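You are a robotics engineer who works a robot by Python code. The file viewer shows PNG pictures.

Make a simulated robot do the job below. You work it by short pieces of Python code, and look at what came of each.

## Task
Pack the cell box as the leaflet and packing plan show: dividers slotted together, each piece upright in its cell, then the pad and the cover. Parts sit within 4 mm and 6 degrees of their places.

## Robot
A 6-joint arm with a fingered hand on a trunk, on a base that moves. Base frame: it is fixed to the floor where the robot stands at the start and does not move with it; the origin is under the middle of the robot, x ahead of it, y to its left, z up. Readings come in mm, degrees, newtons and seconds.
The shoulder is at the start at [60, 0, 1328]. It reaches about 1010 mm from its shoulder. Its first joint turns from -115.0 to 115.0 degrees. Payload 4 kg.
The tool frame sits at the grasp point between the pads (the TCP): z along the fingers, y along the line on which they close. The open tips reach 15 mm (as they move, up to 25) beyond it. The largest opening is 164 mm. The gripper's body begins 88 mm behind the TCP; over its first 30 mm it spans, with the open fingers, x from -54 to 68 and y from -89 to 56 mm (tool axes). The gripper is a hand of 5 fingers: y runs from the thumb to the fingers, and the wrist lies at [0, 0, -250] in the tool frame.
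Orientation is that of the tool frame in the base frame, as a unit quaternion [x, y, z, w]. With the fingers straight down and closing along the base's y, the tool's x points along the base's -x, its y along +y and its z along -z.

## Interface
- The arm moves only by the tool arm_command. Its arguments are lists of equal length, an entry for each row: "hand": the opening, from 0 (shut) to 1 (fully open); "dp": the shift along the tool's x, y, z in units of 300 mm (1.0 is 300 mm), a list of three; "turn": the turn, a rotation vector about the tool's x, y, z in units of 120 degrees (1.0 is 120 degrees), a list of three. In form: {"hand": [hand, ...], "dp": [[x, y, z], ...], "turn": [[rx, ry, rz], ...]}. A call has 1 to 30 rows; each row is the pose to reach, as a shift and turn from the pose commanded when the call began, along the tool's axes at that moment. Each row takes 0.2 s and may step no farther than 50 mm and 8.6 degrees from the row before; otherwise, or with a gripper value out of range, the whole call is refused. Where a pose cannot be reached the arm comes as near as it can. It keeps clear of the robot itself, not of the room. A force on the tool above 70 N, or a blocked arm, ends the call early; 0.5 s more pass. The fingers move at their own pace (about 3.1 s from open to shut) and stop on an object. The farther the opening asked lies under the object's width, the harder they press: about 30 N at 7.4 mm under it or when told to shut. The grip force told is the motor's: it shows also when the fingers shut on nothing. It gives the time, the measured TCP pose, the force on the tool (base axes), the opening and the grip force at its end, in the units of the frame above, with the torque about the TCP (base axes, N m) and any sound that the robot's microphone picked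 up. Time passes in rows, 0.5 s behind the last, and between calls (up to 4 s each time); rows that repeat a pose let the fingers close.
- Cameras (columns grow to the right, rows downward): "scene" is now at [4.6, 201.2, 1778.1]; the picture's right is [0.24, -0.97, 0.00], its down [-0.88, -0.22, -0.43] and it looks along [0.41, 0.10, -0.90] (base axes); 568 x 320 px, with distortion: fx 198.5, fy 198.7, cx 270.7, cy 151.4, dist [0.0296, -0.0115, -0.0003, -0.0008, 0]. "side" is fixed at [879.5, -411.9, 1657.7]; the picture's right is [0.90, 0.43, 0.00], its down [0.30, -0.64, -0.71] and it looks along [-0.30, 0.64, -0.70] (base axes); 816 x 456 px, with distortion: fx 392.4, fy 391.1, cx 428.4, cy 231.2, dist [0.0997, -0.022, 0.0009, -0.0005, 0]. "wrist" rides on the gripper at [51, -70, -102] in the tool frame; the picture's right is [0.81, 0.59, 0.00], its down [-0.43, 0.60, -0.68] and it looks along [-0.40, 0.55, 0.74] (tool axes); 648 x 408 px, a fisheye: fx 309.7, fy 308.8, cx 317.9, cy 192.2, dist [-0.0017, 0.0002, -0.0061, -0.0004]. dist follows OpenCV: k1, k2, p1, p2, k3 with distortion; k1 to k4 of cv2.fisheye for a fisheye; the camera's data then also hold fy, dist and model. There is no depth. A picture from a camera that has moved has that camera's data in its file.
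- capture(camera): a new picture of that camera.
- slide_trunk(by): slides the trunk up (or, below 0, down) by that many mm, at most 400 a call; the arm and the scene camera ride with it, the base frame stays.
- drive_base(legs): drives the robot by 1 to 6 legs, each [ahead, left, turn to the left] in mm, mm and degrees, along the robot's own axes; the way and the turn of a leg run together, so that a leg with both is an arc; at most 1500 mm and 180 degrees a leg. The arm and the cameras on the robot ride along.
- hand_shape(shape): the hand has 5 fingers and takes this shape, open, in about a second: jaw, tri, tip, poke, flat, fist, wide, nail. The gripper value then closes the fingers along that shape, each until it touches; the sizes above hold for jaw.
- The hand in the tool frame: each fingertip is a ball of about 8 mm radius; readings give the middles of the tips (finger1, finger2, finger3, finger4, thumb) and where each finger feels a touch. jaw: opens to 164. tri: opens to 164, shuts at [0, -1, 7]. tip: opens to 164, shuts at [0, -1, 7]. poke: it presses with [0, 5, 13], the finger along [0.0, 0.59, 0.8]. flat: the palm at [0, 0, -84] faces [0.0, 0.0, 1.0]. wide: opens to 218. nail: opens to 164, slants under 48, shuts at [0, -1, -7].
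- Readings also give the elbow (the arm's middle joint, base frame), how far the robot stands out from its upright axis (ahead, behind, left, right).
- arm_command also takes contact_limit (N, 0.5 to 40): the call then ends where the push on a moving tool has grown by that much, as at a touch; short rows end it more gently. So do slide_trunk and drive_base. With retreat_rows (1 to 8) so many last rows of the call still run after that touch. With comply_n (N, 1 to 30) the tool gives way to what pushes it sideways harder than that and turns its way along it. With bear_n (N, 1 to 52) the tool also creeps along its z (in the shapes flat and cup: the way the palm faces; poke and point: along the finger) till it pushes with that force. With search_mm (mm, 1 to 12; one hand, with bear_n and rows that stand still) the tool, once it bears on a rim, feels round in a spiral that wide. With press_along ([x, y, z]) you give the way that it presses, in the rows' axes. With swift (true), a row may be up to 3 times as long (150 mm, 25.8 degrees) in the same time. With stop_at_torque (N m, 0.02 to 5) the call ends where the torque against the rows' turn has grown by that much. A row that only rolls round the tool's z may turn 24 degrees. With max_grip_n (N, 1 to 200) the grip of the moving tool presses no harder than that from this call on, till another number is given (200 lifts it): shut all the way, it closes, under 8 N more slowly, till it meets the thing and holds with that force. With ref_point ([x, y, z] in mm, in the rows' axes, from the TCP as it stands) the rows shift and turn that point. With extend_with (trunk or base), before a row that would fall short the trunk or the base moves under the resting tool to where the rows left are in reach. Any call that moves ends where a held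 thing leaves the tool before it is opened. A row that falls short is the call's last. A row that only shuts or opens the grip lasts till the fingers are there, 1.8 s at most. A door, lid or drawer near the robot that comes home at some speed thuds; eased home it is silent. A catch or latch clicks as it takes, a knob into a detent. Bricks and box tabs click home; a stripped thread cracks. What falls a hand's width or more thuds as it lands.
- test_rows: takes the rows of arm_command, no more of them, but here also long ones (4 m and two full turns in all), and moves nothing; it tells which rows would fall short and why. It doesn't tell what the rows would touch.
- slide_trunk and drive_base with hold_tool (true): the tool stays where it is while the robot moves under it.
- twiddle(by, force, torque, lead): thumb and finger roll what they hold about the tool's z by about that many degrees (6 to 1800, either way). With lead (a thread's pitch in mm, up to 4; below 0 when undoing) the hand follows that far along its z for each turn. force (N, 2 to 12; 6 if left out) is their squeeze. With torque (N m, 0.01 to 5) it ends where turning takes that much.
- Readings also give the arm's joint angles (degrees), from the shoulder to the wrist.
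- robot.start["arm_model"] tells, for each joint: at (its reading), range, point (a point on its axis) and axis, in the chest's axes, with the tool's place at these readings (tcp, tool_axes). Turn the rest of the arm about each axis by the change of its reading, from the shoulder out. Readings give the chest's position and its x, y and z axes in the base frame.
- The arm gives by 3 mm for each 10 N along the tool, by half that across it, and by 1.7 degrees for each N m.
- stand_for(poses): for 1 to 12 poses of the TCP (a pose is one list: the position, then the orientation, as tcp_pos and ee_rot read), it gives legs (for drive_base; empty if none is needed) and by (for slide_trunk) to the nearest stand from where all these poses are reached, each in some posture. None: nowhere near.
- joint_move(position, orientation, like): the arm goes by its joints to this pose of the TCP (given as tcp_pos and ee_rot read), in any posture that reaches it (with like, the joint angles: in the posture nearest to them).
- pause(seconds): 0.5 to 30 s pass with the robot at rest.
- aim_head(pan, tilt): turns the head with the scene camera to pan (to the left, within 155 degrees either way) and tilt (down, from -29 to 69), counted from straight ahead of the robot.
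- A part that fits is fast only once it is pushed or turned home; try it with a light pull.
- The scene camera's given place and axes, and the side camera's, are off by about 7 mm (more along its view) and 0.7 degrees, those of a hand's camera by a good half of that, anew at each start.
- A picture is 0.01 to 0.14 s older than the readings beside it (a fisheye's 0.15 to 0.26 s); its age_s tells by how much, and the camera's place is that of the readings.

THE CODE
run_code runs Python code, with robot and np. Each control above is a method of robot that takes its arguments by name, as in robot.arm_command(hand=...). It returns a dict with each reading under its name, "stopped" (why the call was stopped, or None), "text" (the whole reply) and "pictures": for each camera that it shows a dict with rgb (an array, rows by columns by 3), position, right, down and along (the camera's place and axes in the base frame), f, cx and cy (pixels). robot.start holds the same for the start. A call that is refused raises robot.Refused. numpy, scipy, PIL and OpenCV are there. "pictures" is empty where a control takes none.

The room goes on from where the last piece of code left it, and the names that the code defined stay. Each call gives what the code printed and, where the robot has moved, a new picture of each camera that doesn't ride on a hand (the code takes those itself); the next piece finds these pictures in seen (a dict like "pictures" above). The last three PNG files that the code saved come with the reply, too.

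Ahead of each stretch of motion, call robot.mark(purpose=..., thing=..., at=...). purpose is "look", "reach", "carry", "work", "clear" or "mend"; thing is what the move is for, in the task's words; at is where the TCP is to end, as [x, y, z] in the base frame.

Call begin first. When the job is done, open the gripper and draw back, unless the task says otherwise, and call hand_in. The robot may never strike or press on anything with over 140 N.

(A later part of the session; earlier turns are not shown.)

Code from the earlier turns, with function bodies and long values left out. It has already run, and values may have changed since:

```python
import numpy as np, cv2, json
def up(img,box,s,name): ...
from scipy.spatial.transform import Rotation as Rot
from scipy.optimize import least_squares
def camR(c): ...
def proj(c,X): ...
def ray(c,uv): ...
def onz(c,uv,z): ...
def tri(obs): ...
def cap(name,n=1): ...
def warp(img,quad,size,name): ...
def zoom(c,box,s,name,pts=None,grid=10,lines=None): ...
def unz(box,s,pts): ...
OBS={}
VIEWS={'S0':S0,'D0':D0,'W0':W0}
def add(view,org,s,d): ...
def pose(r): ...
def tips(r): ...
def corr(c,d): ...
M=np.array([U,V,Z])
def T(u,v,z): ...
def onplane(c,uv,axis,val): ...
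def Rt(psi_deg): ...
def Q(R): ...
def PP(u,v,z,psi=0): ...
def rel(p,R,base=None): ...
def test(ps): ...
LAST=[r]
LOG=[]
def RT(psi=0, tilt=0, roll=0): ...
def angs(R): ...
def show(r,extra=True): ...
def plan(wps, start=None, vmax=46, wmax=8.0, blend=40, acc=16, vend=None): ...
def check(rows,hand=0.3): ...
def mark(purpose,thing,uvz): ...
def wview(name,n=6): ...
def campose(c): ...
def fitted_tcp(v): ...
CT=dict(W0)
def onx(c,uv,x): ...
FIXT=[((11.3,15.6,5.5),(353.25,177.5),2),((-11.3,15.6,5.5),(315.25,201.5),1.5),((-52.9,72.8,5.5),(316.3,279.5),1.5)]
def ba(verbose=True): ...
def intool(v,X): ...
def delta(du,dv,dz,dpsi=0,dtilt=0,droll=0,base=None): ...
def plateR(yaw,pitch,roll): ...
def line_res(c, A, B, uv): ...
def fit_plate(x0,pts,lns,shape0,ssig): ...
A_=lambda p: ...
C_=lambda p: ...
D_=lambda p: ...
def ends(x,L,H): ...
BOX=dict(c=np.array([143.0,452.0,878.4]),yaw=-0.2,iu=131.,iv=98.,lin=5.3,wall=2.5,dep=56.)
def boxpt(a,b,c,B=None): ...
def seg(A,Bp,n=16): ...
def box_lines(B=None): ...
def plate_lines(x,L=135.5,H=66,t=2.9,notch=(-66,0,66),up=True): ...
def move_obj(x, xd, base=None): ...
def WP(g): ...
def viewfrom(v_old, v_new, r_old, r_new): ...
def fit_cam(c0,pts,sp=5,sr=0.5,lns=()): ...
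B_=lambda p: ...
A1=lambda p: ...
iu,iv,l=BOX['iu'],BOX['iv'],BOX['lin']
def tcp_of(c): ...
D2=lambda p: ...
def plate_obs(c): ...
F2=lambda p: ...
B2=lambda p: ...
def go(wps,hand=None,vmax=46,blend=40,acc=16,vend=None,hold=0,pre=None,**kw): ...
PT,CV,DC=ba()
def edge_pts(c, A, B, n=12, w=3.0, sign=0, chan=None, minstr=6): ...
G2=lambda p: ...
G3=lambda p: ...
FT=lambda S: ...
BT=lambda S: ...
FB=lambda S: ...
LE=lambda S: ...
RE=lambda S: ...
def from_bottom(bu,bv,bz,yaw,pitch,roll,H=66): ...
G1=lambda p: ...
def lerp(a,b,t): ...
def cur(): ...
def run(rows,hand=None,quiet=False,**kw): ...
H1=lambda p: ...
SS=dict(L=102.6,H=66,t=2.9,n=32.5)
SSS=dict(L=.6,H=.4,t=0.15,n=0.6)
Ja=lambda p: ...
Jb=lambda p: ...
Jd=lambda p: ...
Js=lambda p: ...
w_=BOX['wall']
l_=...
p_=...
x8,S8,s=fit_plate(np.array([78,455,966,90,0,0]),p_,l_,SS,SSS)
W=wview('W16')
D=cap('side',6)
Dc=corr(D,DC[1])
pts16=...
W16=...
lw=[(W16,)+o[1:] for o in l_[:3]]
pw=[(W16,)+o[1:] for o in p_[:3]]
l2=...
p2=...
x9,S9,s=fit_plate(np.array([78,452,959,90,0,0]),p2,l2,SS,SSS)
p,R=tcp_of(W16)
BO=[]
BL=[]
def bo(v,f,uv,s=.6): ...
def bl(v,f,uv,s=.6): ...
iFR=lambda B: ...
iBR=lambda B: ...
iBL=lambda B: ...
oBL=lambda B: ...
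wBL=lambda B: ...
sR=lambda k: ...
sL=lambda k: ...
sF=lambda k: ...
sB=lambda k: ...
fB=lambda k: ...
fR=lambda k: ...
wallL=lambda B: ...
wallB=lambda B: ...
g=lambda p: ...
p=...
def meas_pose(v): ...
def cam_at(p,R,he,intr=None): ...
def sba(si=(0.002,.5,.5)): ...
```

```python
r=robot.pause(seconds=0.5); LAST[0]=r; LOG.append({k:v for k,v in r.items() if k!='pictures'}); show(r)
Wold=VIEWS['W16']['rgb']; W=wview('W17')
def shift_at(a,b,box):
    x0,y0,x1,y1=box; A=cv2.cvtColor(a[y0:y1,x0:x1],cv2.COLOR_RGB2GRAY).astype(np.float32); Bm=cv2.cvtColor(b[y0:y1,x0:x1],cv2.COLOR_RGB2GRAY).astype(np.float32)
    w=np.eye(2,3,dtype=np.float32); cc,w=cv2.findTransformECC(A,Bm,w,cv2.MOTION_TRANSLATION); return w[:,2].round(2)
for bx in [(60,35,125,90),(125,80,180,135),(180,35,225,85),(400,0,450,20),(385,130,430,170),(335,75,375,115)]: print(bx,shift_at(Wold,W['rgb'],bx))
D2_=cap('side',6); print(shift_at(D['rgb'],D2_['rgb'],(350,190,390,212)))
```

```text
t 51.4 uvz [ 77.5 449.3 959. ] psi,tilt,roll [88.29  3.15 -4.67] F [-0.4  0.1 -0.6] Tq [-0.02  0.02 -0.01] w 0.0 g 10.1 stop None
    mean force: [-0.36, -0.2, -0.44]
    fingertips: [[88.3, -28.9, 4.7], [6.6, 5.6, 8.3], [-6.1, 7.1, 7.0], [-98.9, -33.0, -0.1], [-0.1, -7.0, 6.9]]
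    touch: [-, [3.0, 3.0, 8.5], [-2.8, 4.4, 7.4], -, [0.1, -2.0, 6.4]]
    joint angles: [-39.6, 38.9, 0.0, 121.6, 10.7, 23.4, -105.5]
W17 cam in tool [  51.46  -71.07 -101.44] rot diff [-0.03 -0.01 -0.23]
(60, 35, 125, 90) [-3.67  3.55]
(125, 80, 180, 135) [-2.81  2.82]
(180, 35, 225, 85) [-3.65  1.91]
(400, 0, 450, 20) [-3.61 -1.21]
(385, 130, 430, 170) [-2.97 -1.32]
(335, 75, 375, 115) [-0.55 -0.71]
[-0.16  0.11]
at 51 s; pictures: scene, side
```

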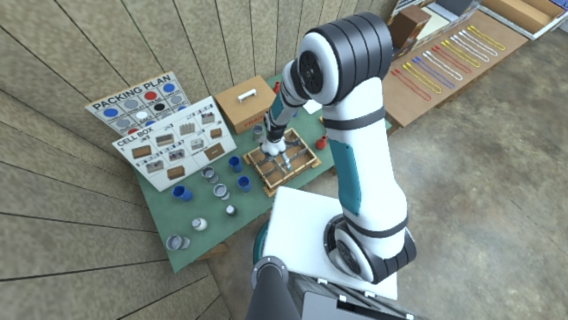

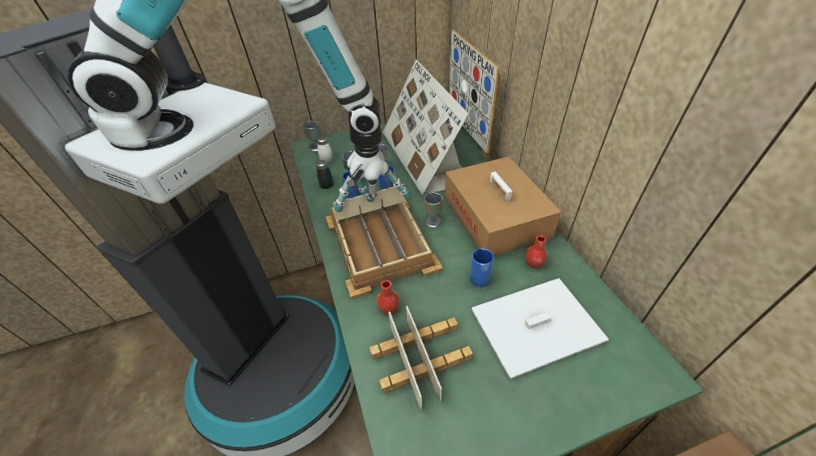

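```python
def track(a,b,uv,win=15):
    A=cv2.cvtColor(a,cv2.COLOR_RGB2GRAY); Bm=cv2.cvtColor(b,cv2.COLOR_RGB2GRAY)
    q,st,err=cv2.calcOpticalFlowPyrLK(A,Bm,np.float32(uv).reshape(-1,1,2),None,winSize=(win,win),maxLevel=2)
    return q.reshape(-1,2).astype(float)
zoom(W,(30,0,310,180),4.5,'a.png',grid=20)
zoom(W,(240,0,480,240),4.5,'b.png',grid=20)
uv=np.array([p[1] for p in pts16]); print((track(Wold,W['rgb'],uv)-uv).round(1))
```

```text
[[-3.5  3.8]
 [-2.5  2.9]
 [-3.9  2.9]
 [-2.7  1.8]
 [-3.5  2. ]
 [ 1.5  3.5]
 [-3.2 -1.8]
 [ 0.6  0.2]
 [-3.6 -0.9]
 [-1.6  1.5]]
at 51 s; pictures: a.png, b.png
```

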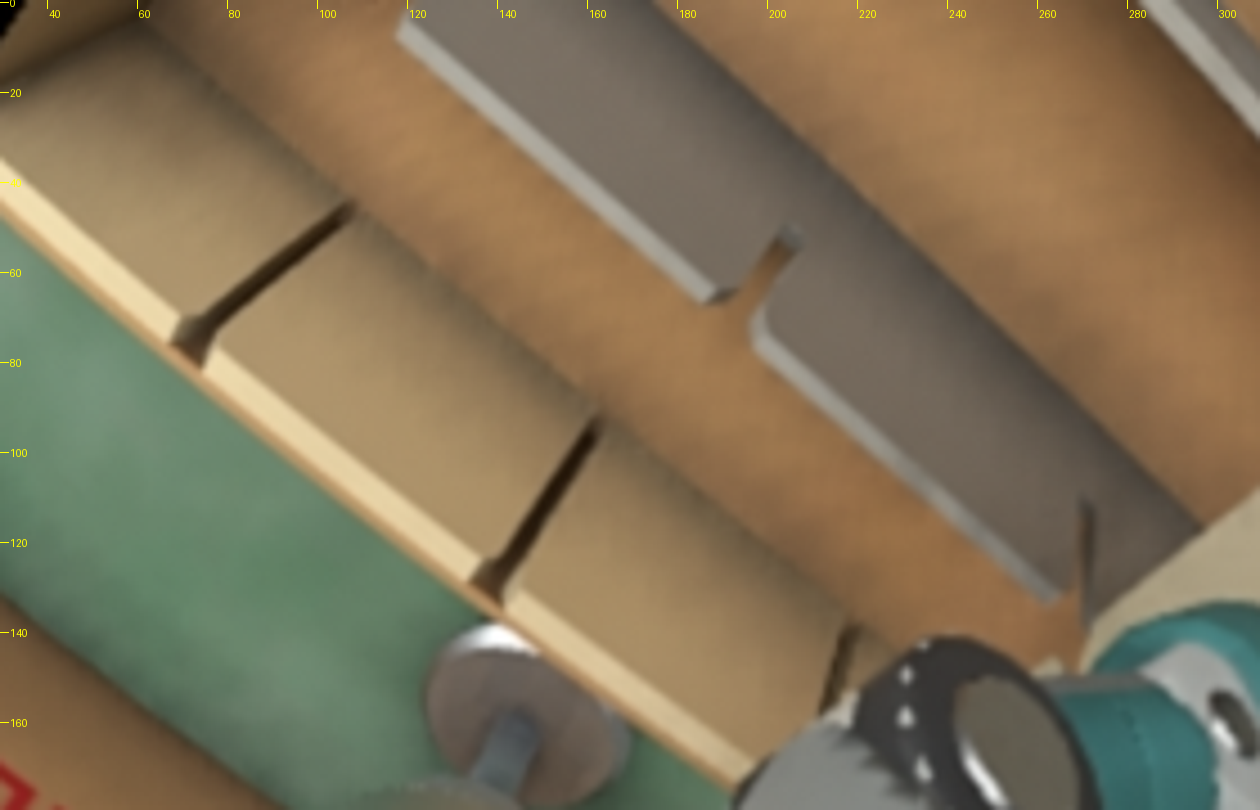

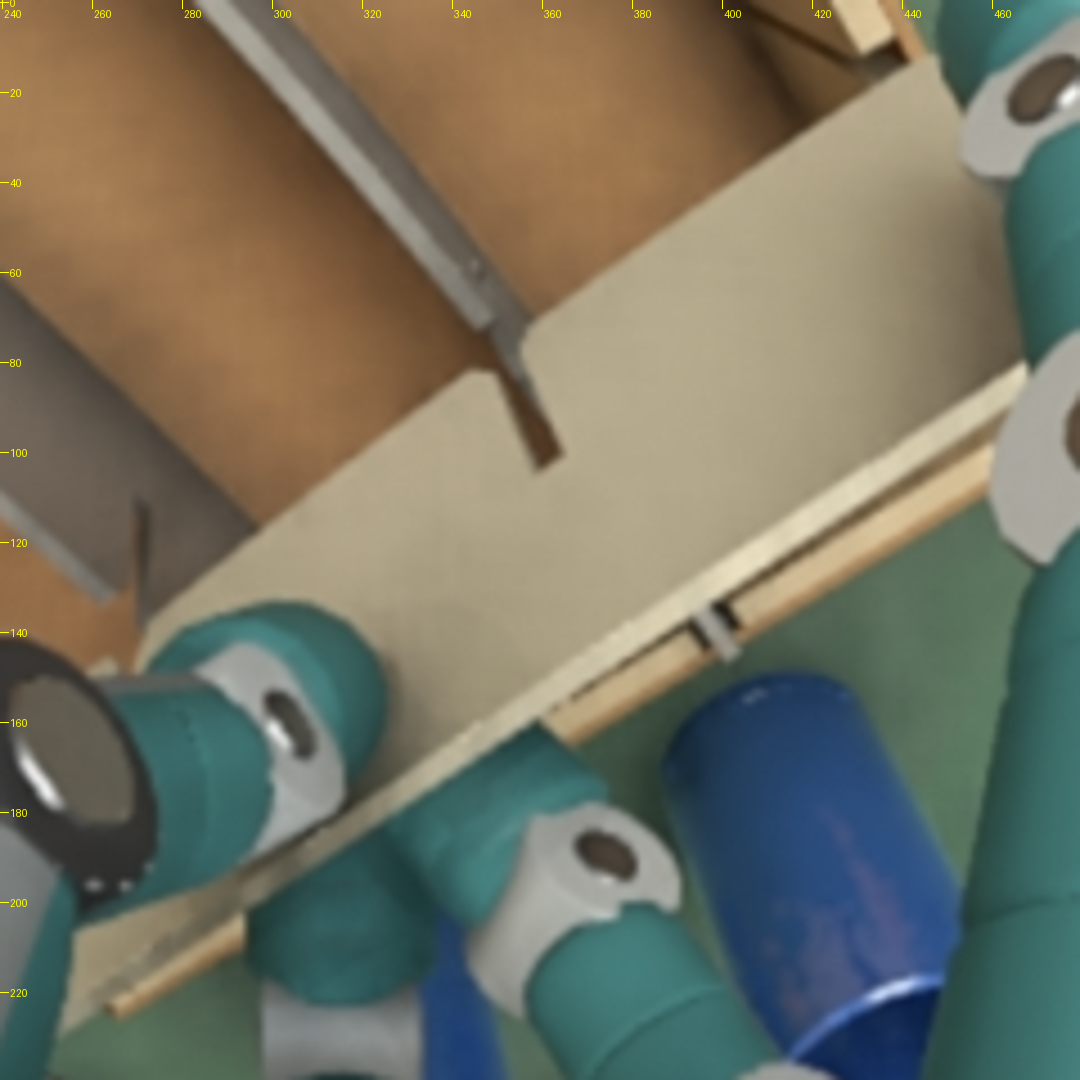

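```python
BO[:]=[o for o in BO if o[0]!='W16']; BL[:]=[o for o in BL if o[0]!='W16']
for f,p in [(sB(1),(197,340)),(sB(0),(493,583)),(fB(1),(354,207)),(fB(0),(606,418)),(lambda B:(0,B['p']/2,10),(734,319))]: bo('W17',f,Ja([p]),.7)
bo('W17',sL(-1),Jb([(713,625)])); bo('W17',wBL,Jb([(118,1020)])); bl('W17',wallL,Jb([(578,747),(988,492)])); bl('W17',wallB,Ja([(10,222),(400,535),(730,790)]))
bo('W17',lambda B:(-B['p']+B['fl'],-B['iv'],0),Jb([(862,55)]),.7)
B1,C1,xs=sba()
# same camera, expressed against the BOX model used so far
def to_old(c,B):
    dR=plateR(BOX['yaw'],0,0)@plateR(B['yaw'],0,0).T; c2=dict(c); c2['position']=T(*BOX['c'])+dR@(c['position']-T(*B['c'])); c2['right'],c2['down'],c2['along']=camR(c)@dR.T; return c2
W17=to_old(C1['W17'],B1); W17['rgb']=W['rgb']
D=D2_; Dc=corr(D,DC[1])
lw=[(W17,FT,Jb([(1022,363),(750,541),(520,697),(80,1003)]),.7),(W17,BT,Jb([(1005,399),(760,565),(540,716),(390,819),(240,912)]),.6),(W17,FB,Jb([(925,59),(750,174),(535,320),(468,371),(300,494),(155,615)]),.5)]
pw=[(W17,lambda S:(-33,-S['t']/2,-S['n']),Jb([(551,463)])[0],.6),(W17,lambda S:(-33,-S['t']/2,-S['H']),Jb([(501,346)])[0],.6),(W17,lambda S:(33,-S['t']/2,-S['H']),Jb([(130,637)])[0],1.0)]
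l2=lw+[(Dc,)+o[1:2]+(o[2]+[-.16,.11],o[3]) for o in l2[3:]]; p2=pw+[(Dc,o[1],o[2]+[-.16,.11],o[3]) for o in p2[3:]]
x9,S9,s=fit_plate(np.array([78,452,959,90,0,0]),p2,l2,SS,SSS); print(ends(x9,S9['L'],S9['H'])); print(s.fun.round(1))
zoom(W17,(30,0,510,260),2.7,'a.png',grid=20,lines=[proj(W17,l) for l in plate_lines(x9,102.6,notch=(-33,33),up=False)+box_lines()])
```

```text
cost 51.8 {'iu': np.float64(130.79), 'iv': np.float64(97.49), 'lin': np.float64(5.77), 'wall': np.float64(2.6), 'dep': np.float64(54.48), 'p': np.float64(66.24), 'fl': np.float64(3.87), 'c': array([143.22, 450.21, 881.07]), 'yaw': np.float64(-0.15)}
he [ 0.85 -0.49 -3.31  0.31 -0.05  0.17] intr [-0.0017  0.0755  0.0843]
W10 [-0.24  1.07  0.51  0.03 -0.05  0.09] [0.7, 0.4, 0.3, 0.3, 0.4, 0.5]
W11 [-0.01  0.62 -0.34  0.04 -0.03 -0.01] [0.6, 0.6, 0.2, 0.5, 0.1, 0.2]
W15 [-0.19 -0.24  1.3  -0.1  -0.07  0.14] [0.6, 0.6, 1.2, 1.1, 0.6, 0.6, 0.2]
W17 [ 0.5   1.28  0.11 -0.02 -0.05  0.01] [0.8, 0.5, 0.4, 0.3, 0.7, 0.9, 0.6, 0.6]
W5 [ 0.53 -0.72 -1.45  0.05 -0.06 -0.01] [0.5, 0.3, 0.1, 0.6, 1.5, 0.8]
W6 [ 0.09 -0.22 -1.06  0.01 -0.07 -0.07] [0.2, 0.3, 0.5, 0.4, 0.1, 0.6, 0.3]
W7 [-0.68 -2.21  0.84  0.07  0.01 -0.11] [1.0, 0.6, 0.6, 0.1, 0.5, 1.7, 0.6]
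pose [ 7.9420e+01  4.5151e+02  9.5920e+02  9.1970e+01 -4.0000e-02  1.2400e+00] sd [0.9  0.46 1.12 0.34 0.51 0.42] {'L': np.float64(102.6), 'H': np.float64(66.0), 't': np.float64(2.9), 'n': np.float64(32.6)} cost 19.6 max 2.4
[[ 81.5 349.  893.2]
 [ 74.5 554.  893.3]
 [ 83.  349.  959.1]
 [ 75.9 554.  959.3]]
[ 0.1  0.  -0.3  0.5  0.3 -0.9 -0.1  0.5 -0.  -0.8  0.2  0.6 -0.1 -2.2
  2.3  0.9 -0.9 -1.9  0.2 -1.  -1.   0.7  0.   1.6 -0.5 -2.2 -1.  -0.5
  0.9  1.6  2.4 -1.1 -1.2  0.9  1.9  0.  -0.1 -0.2  0.2  0.1 -0.   0.
  0.4 -0.   0.2]
at 51 s; pictures: a.png
```

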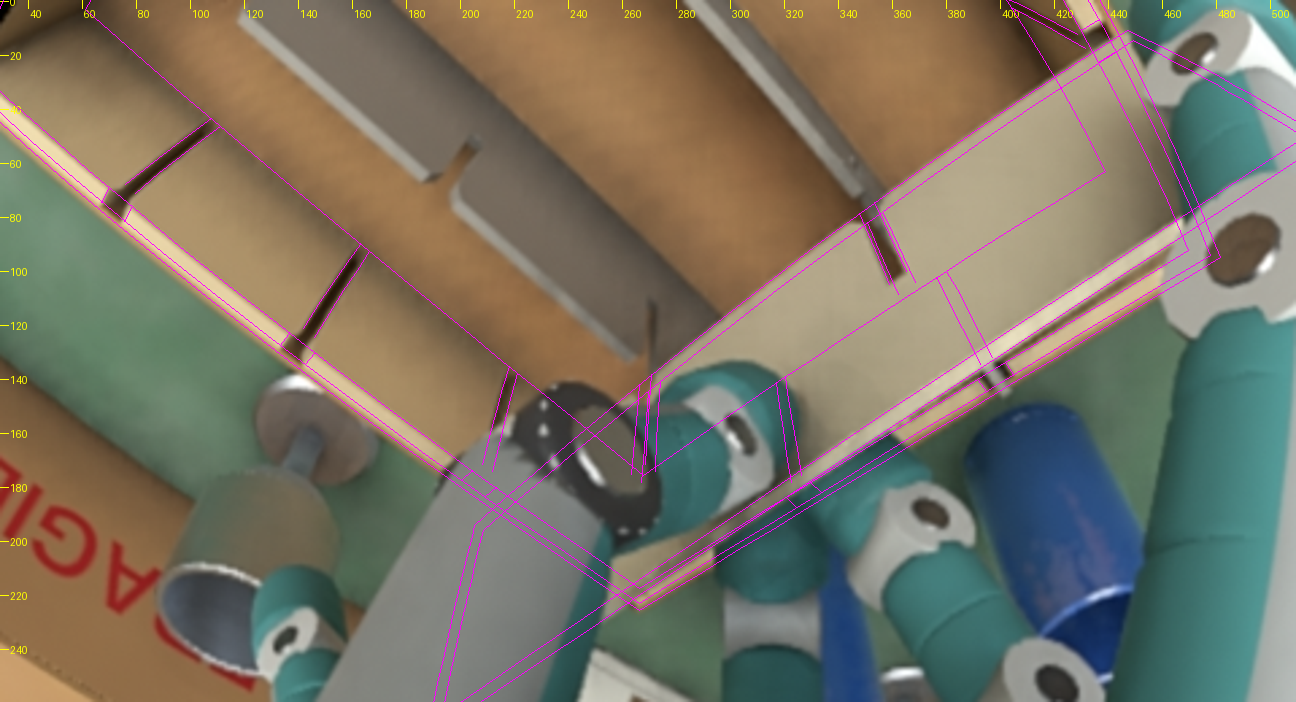

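```python
g=move_obj(x9,from_bottom(78.3,452.3,893.2,89.9,0,0.6))
ft=np.array(LAST[0]['fingertips']); tw=(g[0]+ft@g[1].T)@M.T; print(tw.round(1))
room=min(tw[0,2],tw[3,2])-10-881.5; print('room',room,'needed',893.2-824.5)
dzs=[0,1.5,3,5,7,9,11,13,15,17,19,21,24,28,33,38,43,48,53]
dzs=[d for d in dzs if d<room-2]+[min(room,68)]
rows=[delta(0,0,-d,base=g) for d in dzs]
r=run(rows,hand=0,contact_limit=3)
W=wview('W18'); VIEWS.pop('W18'); zoom(W,(0,0,648,408),2,'c.png',grid=50)
D=cap('side',6); Dc=corr(D,DC[1]); zoom(Dc,(320,150,440,270),8,'b.png')
```

```text
[[100.1 359.  957.1]
 [ 70.9 442.6 951.3]
 [ 70.3 455.4 952. ]
 [116.8 545.4 951.3]
 [ 84.  448.5 951.5]]
room 59.80916044499895 needed 68.70000000000005
t 55.0 uvz [ 77.9 451.4 934.9] psi,tilt,roll [86.37  3.26 -3.89] F [ 0.2 -1.3  0.9] Tq [-0.01 -0.01 -0.05] w 0.0 g 9.9 stop stopped in row 15: the force on the tool changed by as much as was asked; the commanded pose now lies on the row's line, as far along as the tool got
    fingertips: [[88.3, -28.9, 4.7], [4.9, 6.3, 9.4], [-6.1, 7.1, 7.0], [-98.9, -33.0, -0.1], [0.4, -7.6, 6.9]]
    touch: [-, [2.8, 2.7, 8.2], [-3.2, 3.5, 5.4], -, [0.1, -1.9, 7.1]]
    joint angles: [-40.1, 42.8, 0.0, 120.2, 10.5, 20.6, -103.2]
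    joints allow a turn about the tool's z of: [270.0, -70.0]
    stopped in row 15: the force on the tool changed by as much as was asked; the commanded pose now lies on the row's line, as far along as the tool got
    est [ 77.6 449.8 934.9] [86.26  3.18 -3.86]
W18 cam in tool [  50.34  -70.66 -101.19] rot diff [-0.08 -0.05  0.13]
at 55 s; pictures: scene, side, c.png, b.png
```

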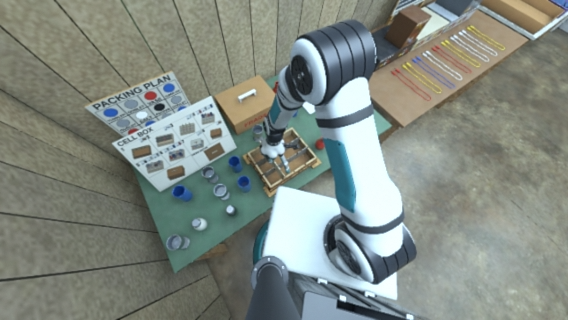

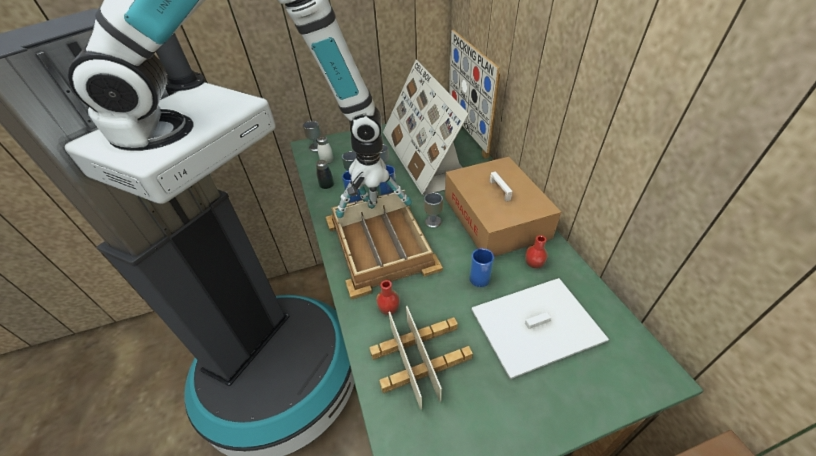

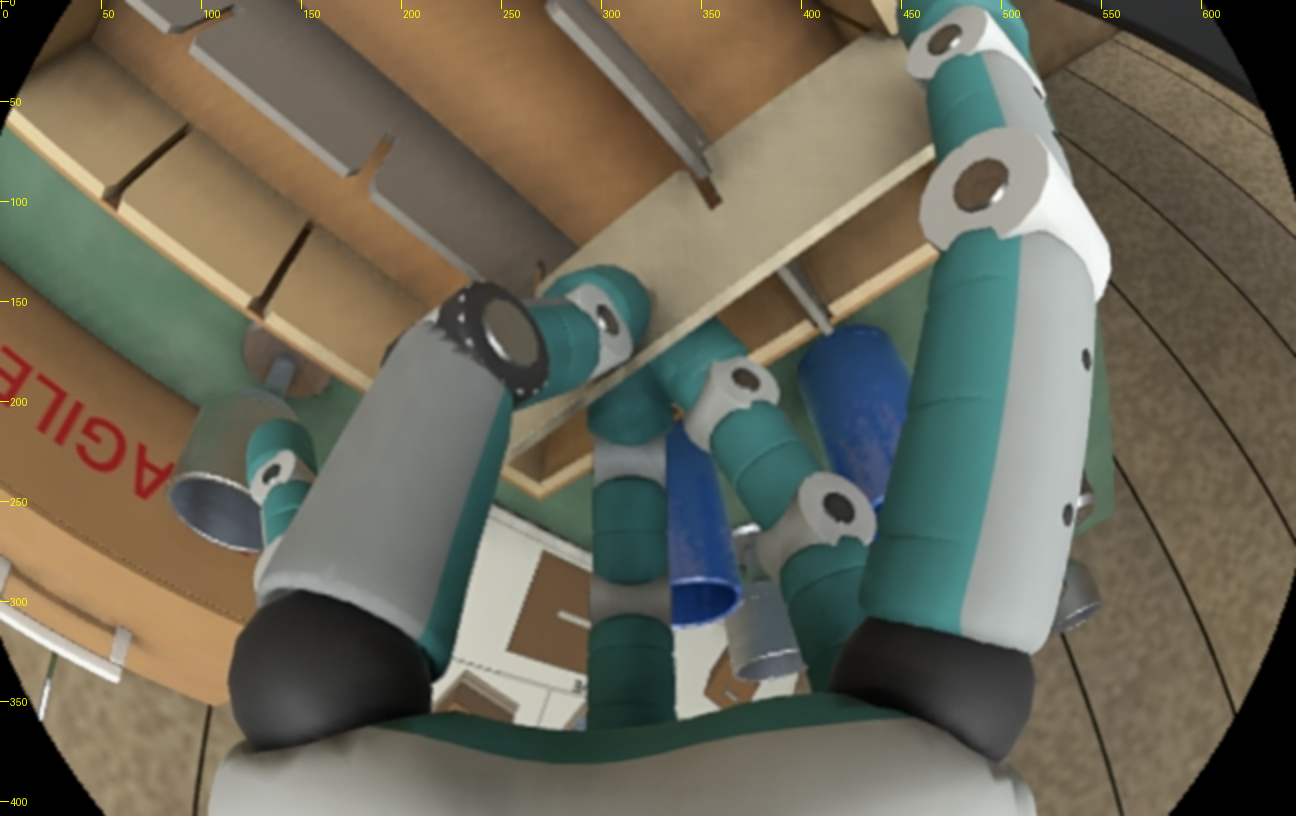

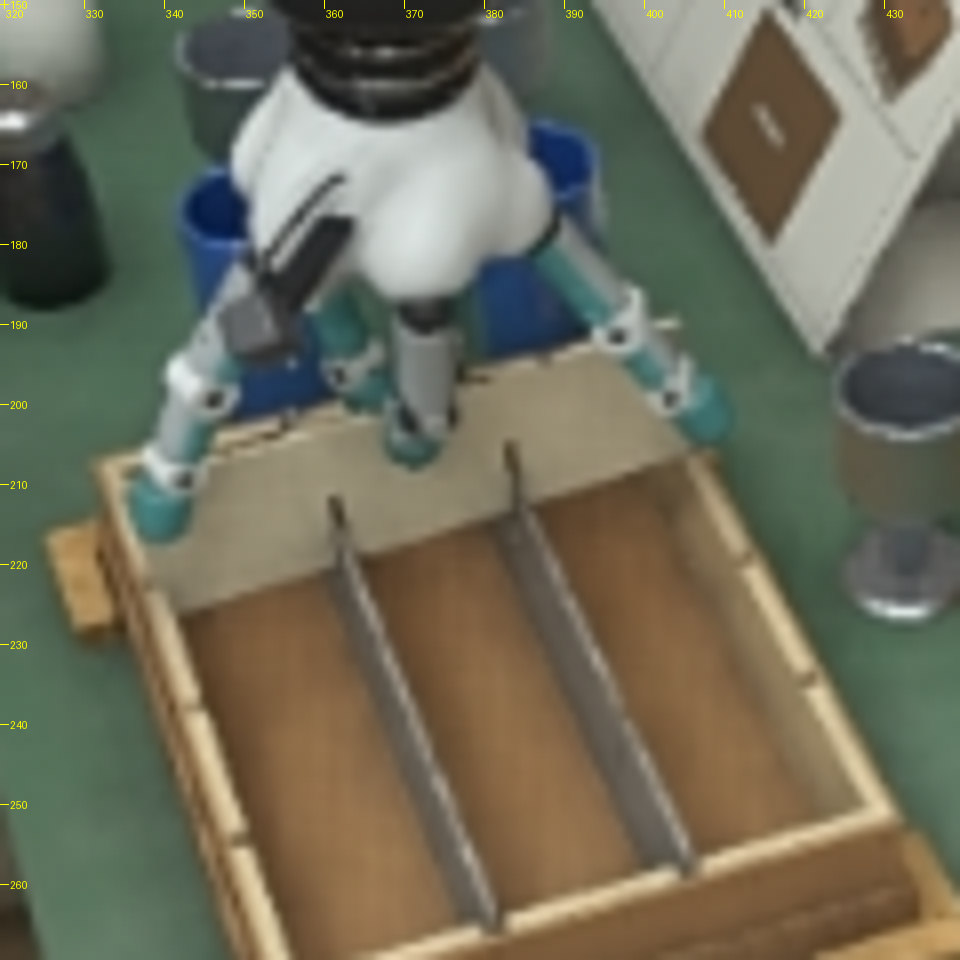

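```python
def settle():
    r=robot.pause(seconds=0.5); LAST[0]=r; LOG.append({k:v for k,v in r.items() if k!='pictures'}); return r
show(settle()); W=wview('W18')
D=cap('side',8); Dc=corr(D,DC[1]); zoom(Dc,(325,180,415,240),14,'c.png')
zoom(W,(0,0,310,210),4,'a.png',grid=20)
zoom(W,(240,0,480,260),4,'b.png',grid=20)
for bx in [(345,255,375,280),(410,230,436,256),(385,186,405,200)]: print(bx,shift_at(D2_['rgb'],D['rgb'],bx))
```

```text
t 55.5 uvz [ 77.9 451.4 935. ] psi,tilt,roll [86.37  3.26 -3.89] F [-0.9 -1.4  0.6] Tq [ 0.03 -0.    0.01] w 0.0 g 9.8 stop None
    mean force: [-1.08, -0.93, 1.07]
    fingertips: [[88.3, -28.9, 4.7], [5.0, 5.2, 8.0], [-6.1, 7.1, 7.0], [-98.9, -33.0, -0.1], [0.4, -7.6, 6.9]]
    touch: [-, [3.0, 2.3, 8.0], [-3.2, 4.0, 6.9], -, [0.4, -3.6, 6.9]]
    joint angles: [-40.1, 42.8, 0.0, 120.2, 10.5, 20.6, -103.3]
W18 cam in tool [  50.42  -70.59 -101.28] rot diff [-0.07 -0.04  0.13]
(345, 255, 375, 280) [ 0.74 -0.07]
(410, 230, 436, 256) [ 0.73 -0.12]
(385, 186, 405, 200) [0.34 5.95]
at 55 s; pictures: scene, side, c.png, a.png, b.png
```

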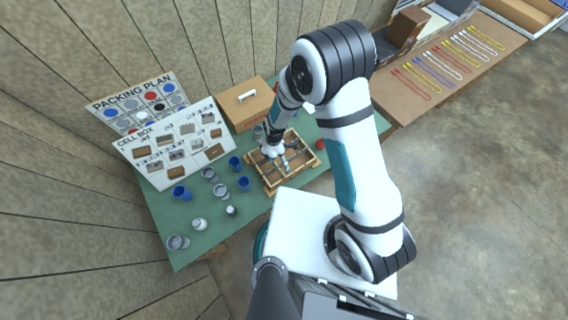

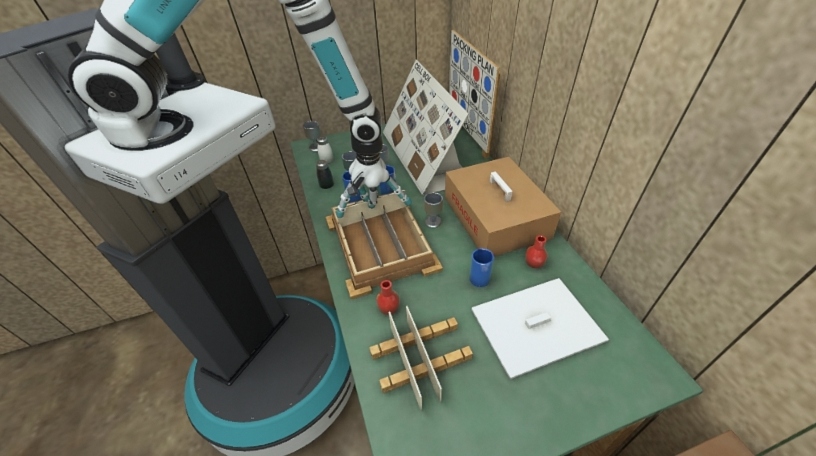

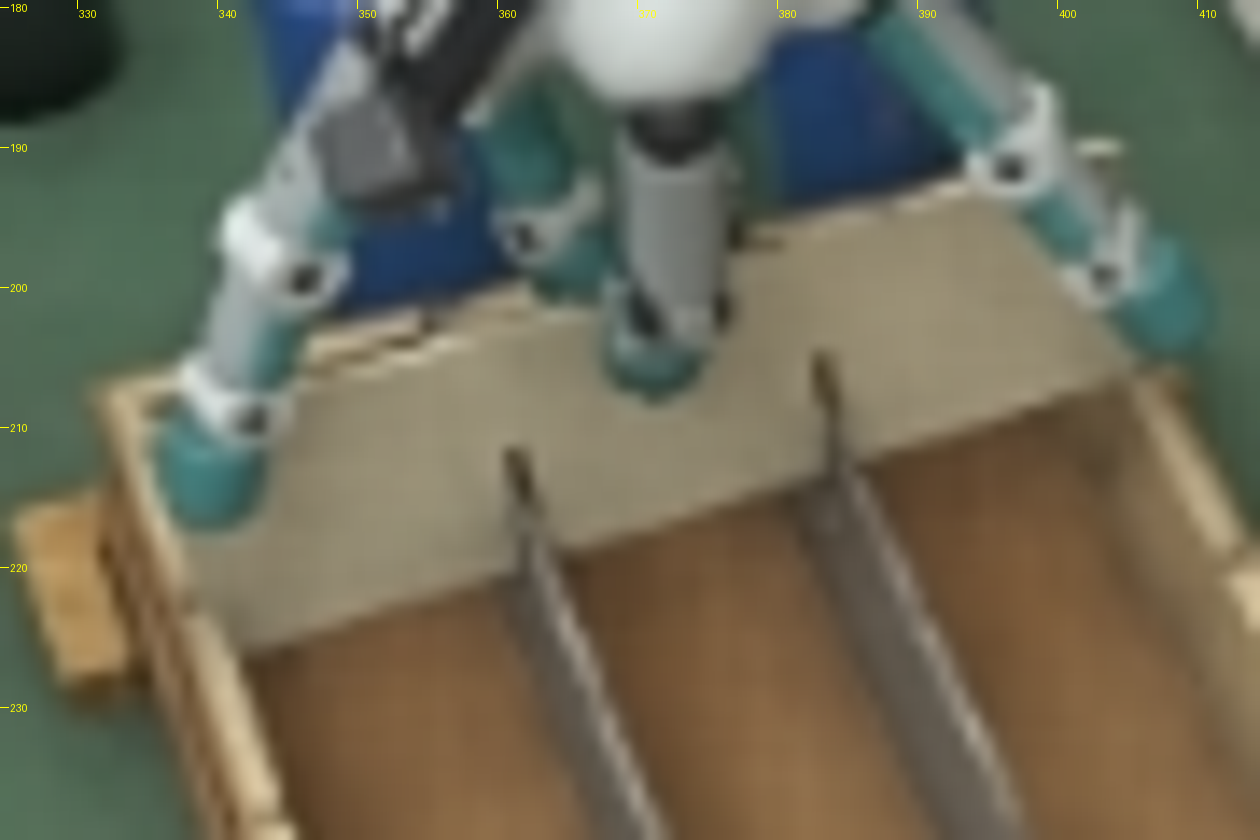

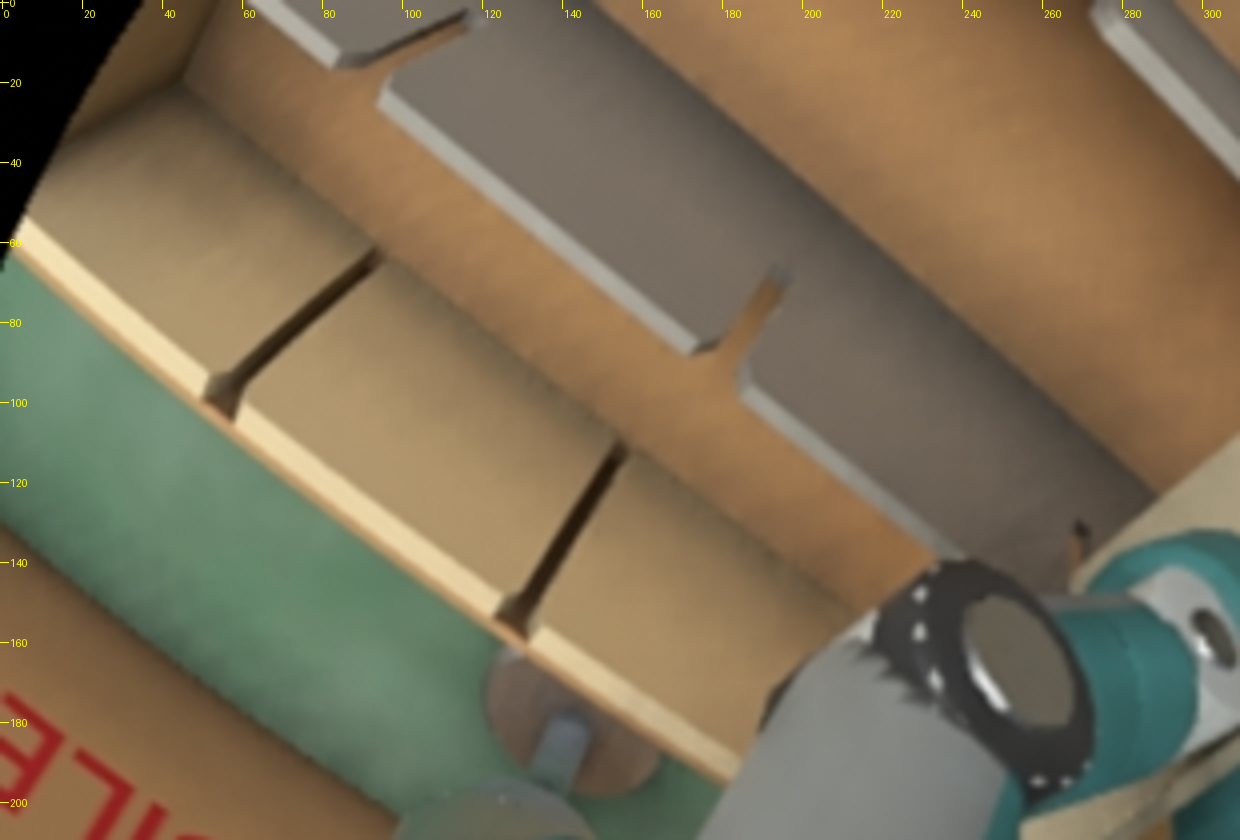

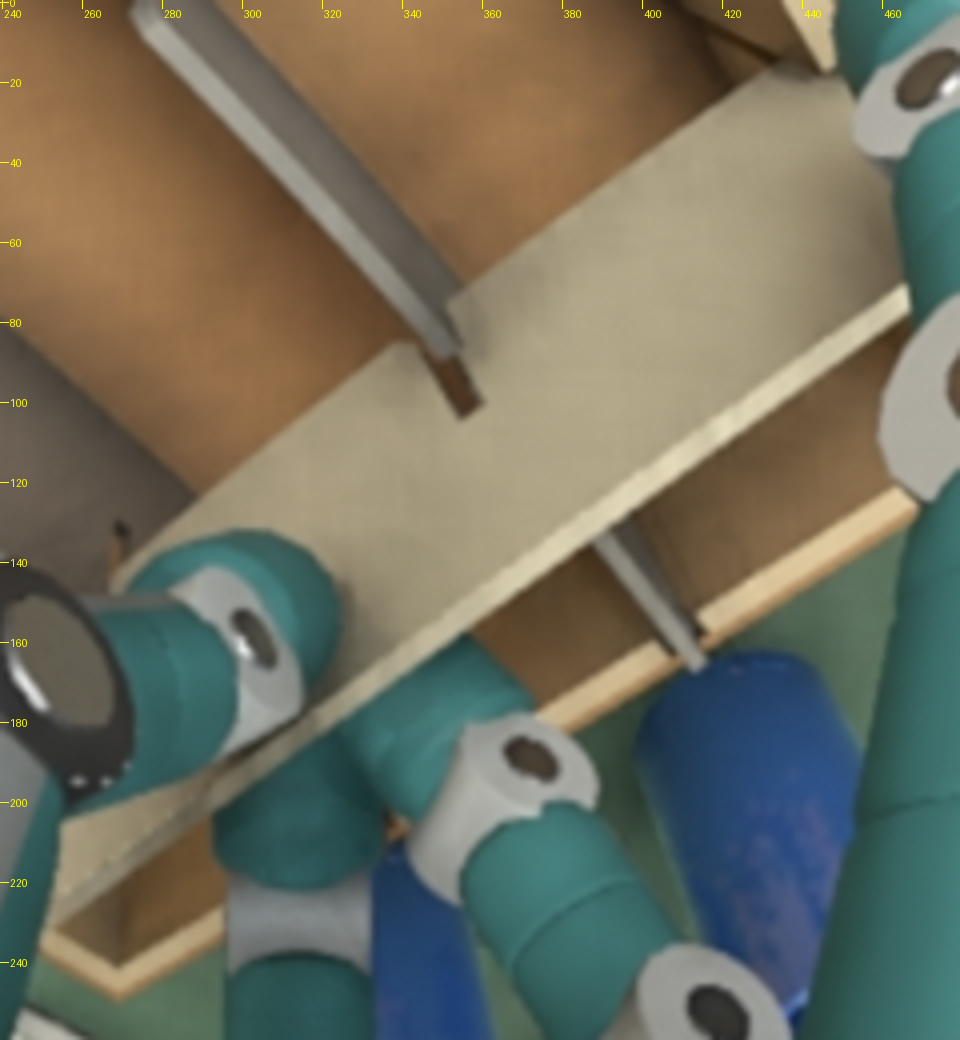

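```python
print((proj(Dc,T(240,452,880))-proj(Dc,T(240,451,880))),(proj(Dc,T(241,452,880))-proj(Dc,T(240,452,880))))
BOX['c']=BOX['c']+[0,2.1,0]
Ka=lambda p:unz((0,0),4,p); Kb=lambda p:unz((240,0),4,p); Kd=lambda p:unz((325,180),14,p)
HE=xs[11:17].copy()
def wcam(v):
    p,R=meas_pose(v); c=cam_at(p,R,HE); c['rgb']=VIEWS[v]['rgb']; c['position']=c['position']+T(1.1,1.9,-1.6); return c
pts=[(boxpt(66,iv+l/2,0),Ka([(227,398)])[0],.6),(boxpt(0,iv+l/2,0),Ka([(519,616)])[0],.6),(boxpt(66,iv,-55),Ka([(383,254)])[0],.8),(boxpt(0,iv,-55),Ka([(627,447)])[0],.8),
     (boxpt(0,33,10),Ka([(717,371)])[0],1),(boxpt(66,33,10),Ka([(358,84)])[0],1),(boxpt(-iu-l/2,-33,0),Kb([(683,642)])[0],.6),(boxpt(-iu-l-w_,iv+l+w_,0),Kb([(118,1002)])[0],.7),(boxpt(-iu,iv,0),Kb([(117,967)])[0],.7),(boxpt(-62,-iv,0),Kb([(824,73)])[0],.7)]
W18=fit_cam(wcam('W18'),pts,sp=2,sr=0.15)
lw=[(W18,FT,Kb([(905,286),(700,431),(460,609),(60,903)]),.6),(W18,BT,Kb([(908,316),(700,461),(470,629),(340,730),(215,814)]),.6),(W18,FB,Kb([(770,66),(600,188),(455,295),(395,344),(200,497),(125,567)]),.5),
    (Dc,FB,Kd([(260,655),(480,583),(590,549),(780,488),(900,452),(1100,385)]),.4),(Dc,lambda S:((-100,0,0),(100,0,0)),Kd([(320,377),(520,313),(820,226),(1110,148)]),.5)]
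pw=[(W18,lambda S:(-33,-S['t']/2,-S['n']),Kb([(474,412)])[0],.6),(W18,lambda S:(-33,-S['t']/2,-S['H']),Kb([(424,321)])[0],.8),(Dc,lambda S:(-33,-S['t']/2,-S['n']),Kd([(513,447)])[0],.5),(Dc,lambda S:(33,-S['t']/2,-S['n']),Kd([(820,350)])[0],.5),(Dc,lambda S:(S['L'],0,0),Kd([(1122,147)])[0],.6)]
x10,S10,s=fit_plate(np.array([78,452,938,90,-2,0]),pw,lw,SS,SSS); print(ends(x10,S10['L'],S10['H'])); print(s.fun.round(1))
print([(M@boxpt(-66,s*(iv+l),0)).round(1) for s in(-1,1)])
```

```text
[[ 0.36101533 -0.10680309]] [[0.11613771 0.26139243]]
cam shift uvz [ 0.2 -0.  -0.6] rot [-0.01  0.02  0.06] cost 5.4 max 1.2
pose [ 78.62 452.73 933.61  90.49  -3.27   1.07] sd [0.8  0.49 1.05 0.39 0.57 0.36] {'L': np.float64(102.6), 'H': np.float64(66.0), 't': np.float64(3.0), 'n': np.float64(32.6)} cost 8.1 max 2.3
[[ 78.2 354.  861.9]
 [ 76.5 558.9 873.6]
 [ 79.5 350.3 927.8]
 [ 77.8 555.2 939.5]]
[ 0.2  0.5 -0.1 -0.2 -0.1  0.5  0.   0.7 -0.5 -1.4  0.3  0.9 -0.4 -0.1
 -0.4  0.8  0.  -2.3 -0.  -0.3 -0.5  0.4 -0.4  1.8 -0.6  0.4 -0.   0.1
  0.   0.4 -0.2 -0.3 -0.7 -0.1  1.4  0.   0.   0.5  0.2  0.1  0.1 -0.4
  0.1 -0.3  0.2]
[array([ 77.9, 351.6, 879.5]), array([ 78.7, 557.2, 879.5])]
at 55 s; pictures: none, as the robot has not moved
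```

```python
b=cur()
g=move_obj(x10,from_bottom(78.3,454.0,865,90.0,0.3,0.8)); print((M@g[0]).round(1),angs(g[1]).round(2))
ft=np.array(LAST[0]['fingertips']); tw=(g[0]+ft@g[1].T)@M.T; print(tw.round(1))
room=min(tw[0,2],tw[3,2])-10-881; print('room',room,'needed',865-824.5)
dzs=[d for d in [2,4,7,10,14,18,22,26,30,34] if d<room-2]+[min(room,40)]
rows=[lerp(b,g,.35),lerp(b,g,.7),g]+[delta(0,0,-d,base=g) for d in dzs]
r=run(rows,hand=0,contact_limit=4)
W=wview('W19'); VIEWS.pop('W19'); zoom(W,(0,0,648,408),2,'c.png',grid=50)
D=cap('side',6); Dc=corr(D,DC[1]); zoom(Dc,(320,150,440,270),8,'b.png')
```

```text
[ 78.2 451.6 932.4] [85.72  6.71 -3.32]
[[100.1 361.2 936.4]
 [ 72.1 446.1 925.4]
 [ 71.1 457.4 925.2]
 [118.3 546.8 919.1]
 [ 85.2 449.8 925.2]]
room 28.05080837244941 needed 40.5
t 56.7 uvz [ 77.4 451.8 933.8] psi,tilt,roll [85.76  6.03 -3.48] F [ 0.2 -2.7  2.2] Tq [ 0.03 -0.   -0.02] w 0.0 g 10.5 stop stopped in row 4: the force on the tool changed by as much as was asked; the commanded pose now lies on the row's line, as far along as the tool got
    fingertips: [[88.3, -28.9, 4.7], [5.5, 6.0, 8.8], [-4.9, 7.0, 7.1], [-98.9, -33.0, -0.1], [0.4, -7.6, 6.9]]
    touch: [-, [3.8, 3.4, 8.5], [-3.5, 3.4, 7.2], -, [0.1, -2.4, 6.4]]
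    joint angles: [-40.3, 44.1, 0.0, 117.7, 7.9, 24.5, -99.7]
    joints allow a turn about the tool's z of: [270.0, -70.0]
    stopped in row 4: the force on the tool changed by as much as was asked; the commanded pose now lies on the row's line, as far along as the tool got
    est [ 77.9 451.4 933.2] [85.82  5.99 -3.45]
W19 cam in tool [  51.22  -70.47 -100.92] rot diff [-0.01  0.07 -0.14]
at 57 s; pictures: scene, side, c.png, b.png
```

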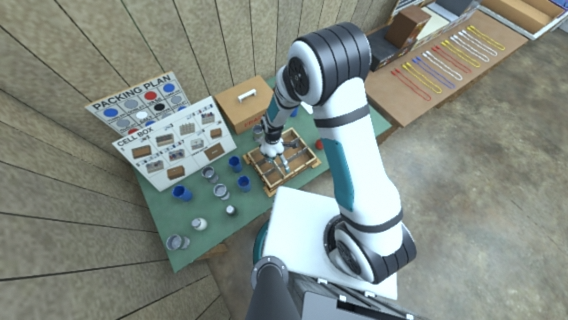

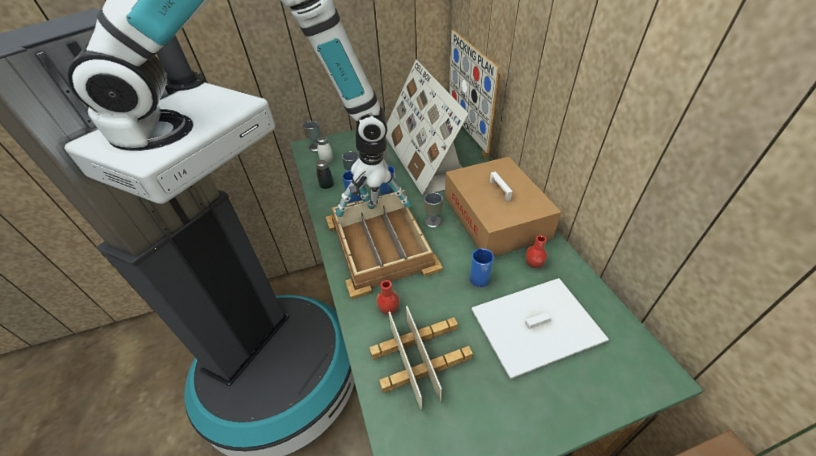

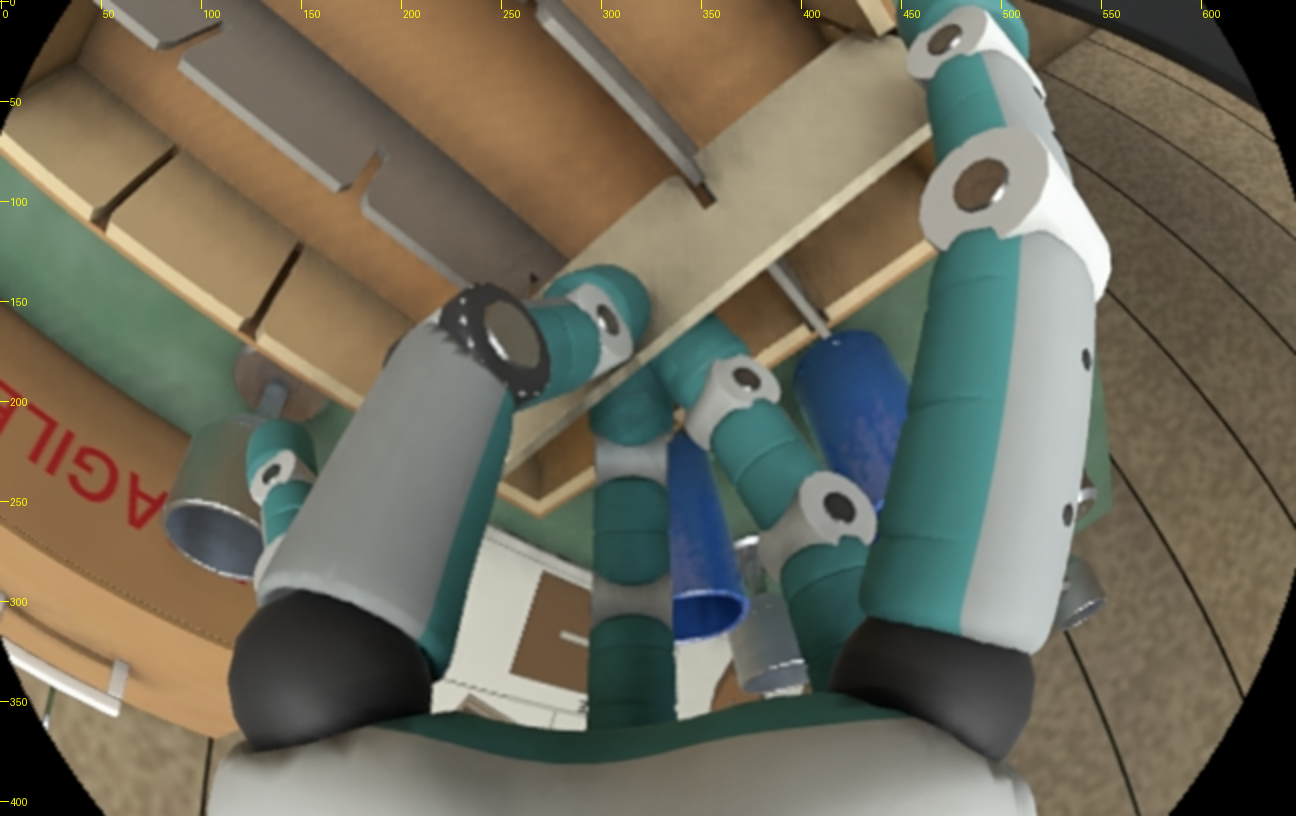

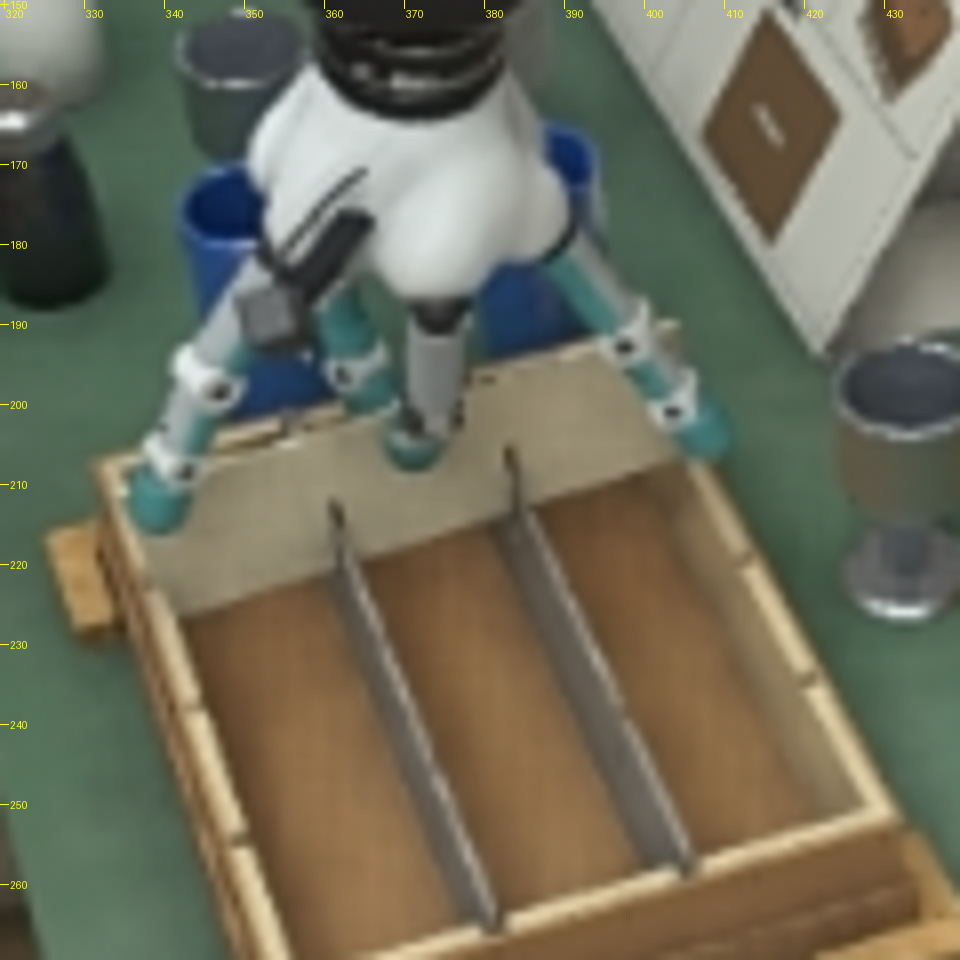

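```python
mark('mend','short divider',(78,452,910))
b=cur()
rows=[delta(0.3,-1.5,0.7,base=b),delta(0.3,-2.8,1.5,base=b),delta(0.3,-2.8,1.5,base=b),delta(0.3,-2.3,1.0,dtilt=1.2,base=b),delta(0.3,-1.5,0,dtilt=2.4,base=b),delta(0.3,-1,-1.5,dtilt=3,base=b),delta(0.3,-0.5,-3,dtilt=3,base=b)]
r=run(rows,hand=0,max_grip_n=22)
show(settle(),False)
W=wview('W19'); VIEWS.pop('W19'); zoom(W,(0,0,648,408),2,'c.png',grid=50)
D=cap('side',6); Dc=corr(D,DC[1]); zoom(Dc,(325,180,415,240),14,'b.png',lines=[proj(Dc,l) for l in plate_lines(np.array([78.3,454.3,930,89.8,0,0]),102.6,notch=(-33,33),up=False)[:4]])
```

```text
t 58.6 uvz [ 78.2 452.5 929.8] psi,tilt,roll [85.73  9.68 -3.31] F [-0.6 -0.2  0.2] Tq [-0.02 -0.01  0.02] w 0.0 g 22.2 stop None
    fingertips: [[88.3, -28.9, 4.7], [5.4, 4.9, 8.1], [-4.9, 6.0, 6.1], [-90.1, -29.2, 5.0], [0.4, -7.6, 6.9]]
    touch: [-, [2.2, 2.5, 9.3], [-3.0, 2.5, 6.8], -, [-0.5, -2.5, 6.2]]
    joint angles: [-40.3, 45.8, 0.0, 114.6, 5.9, 29.4, -97.5]
    joints allow a turn about the tool's z of: [270.0, -70.0]
    est [ 78.2 451.4 930.1] [85.92  9.19 -3.42]
t 59.1 uvz [ 78.3 452.4 929.8] psi,tilt,roll [85.73  9.68 -3.31] F [-0.2  0.1  0.3] Tq [ 0.02  0.03 -0.04] w 0.0 g 21.7 stop None
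W19 cam in tool [  48.99  -71.32 -102.  ] rot diff [-0.34 -0.07 -0.43]
at 59 s; pictures: scene, side, c.png, b.png
```

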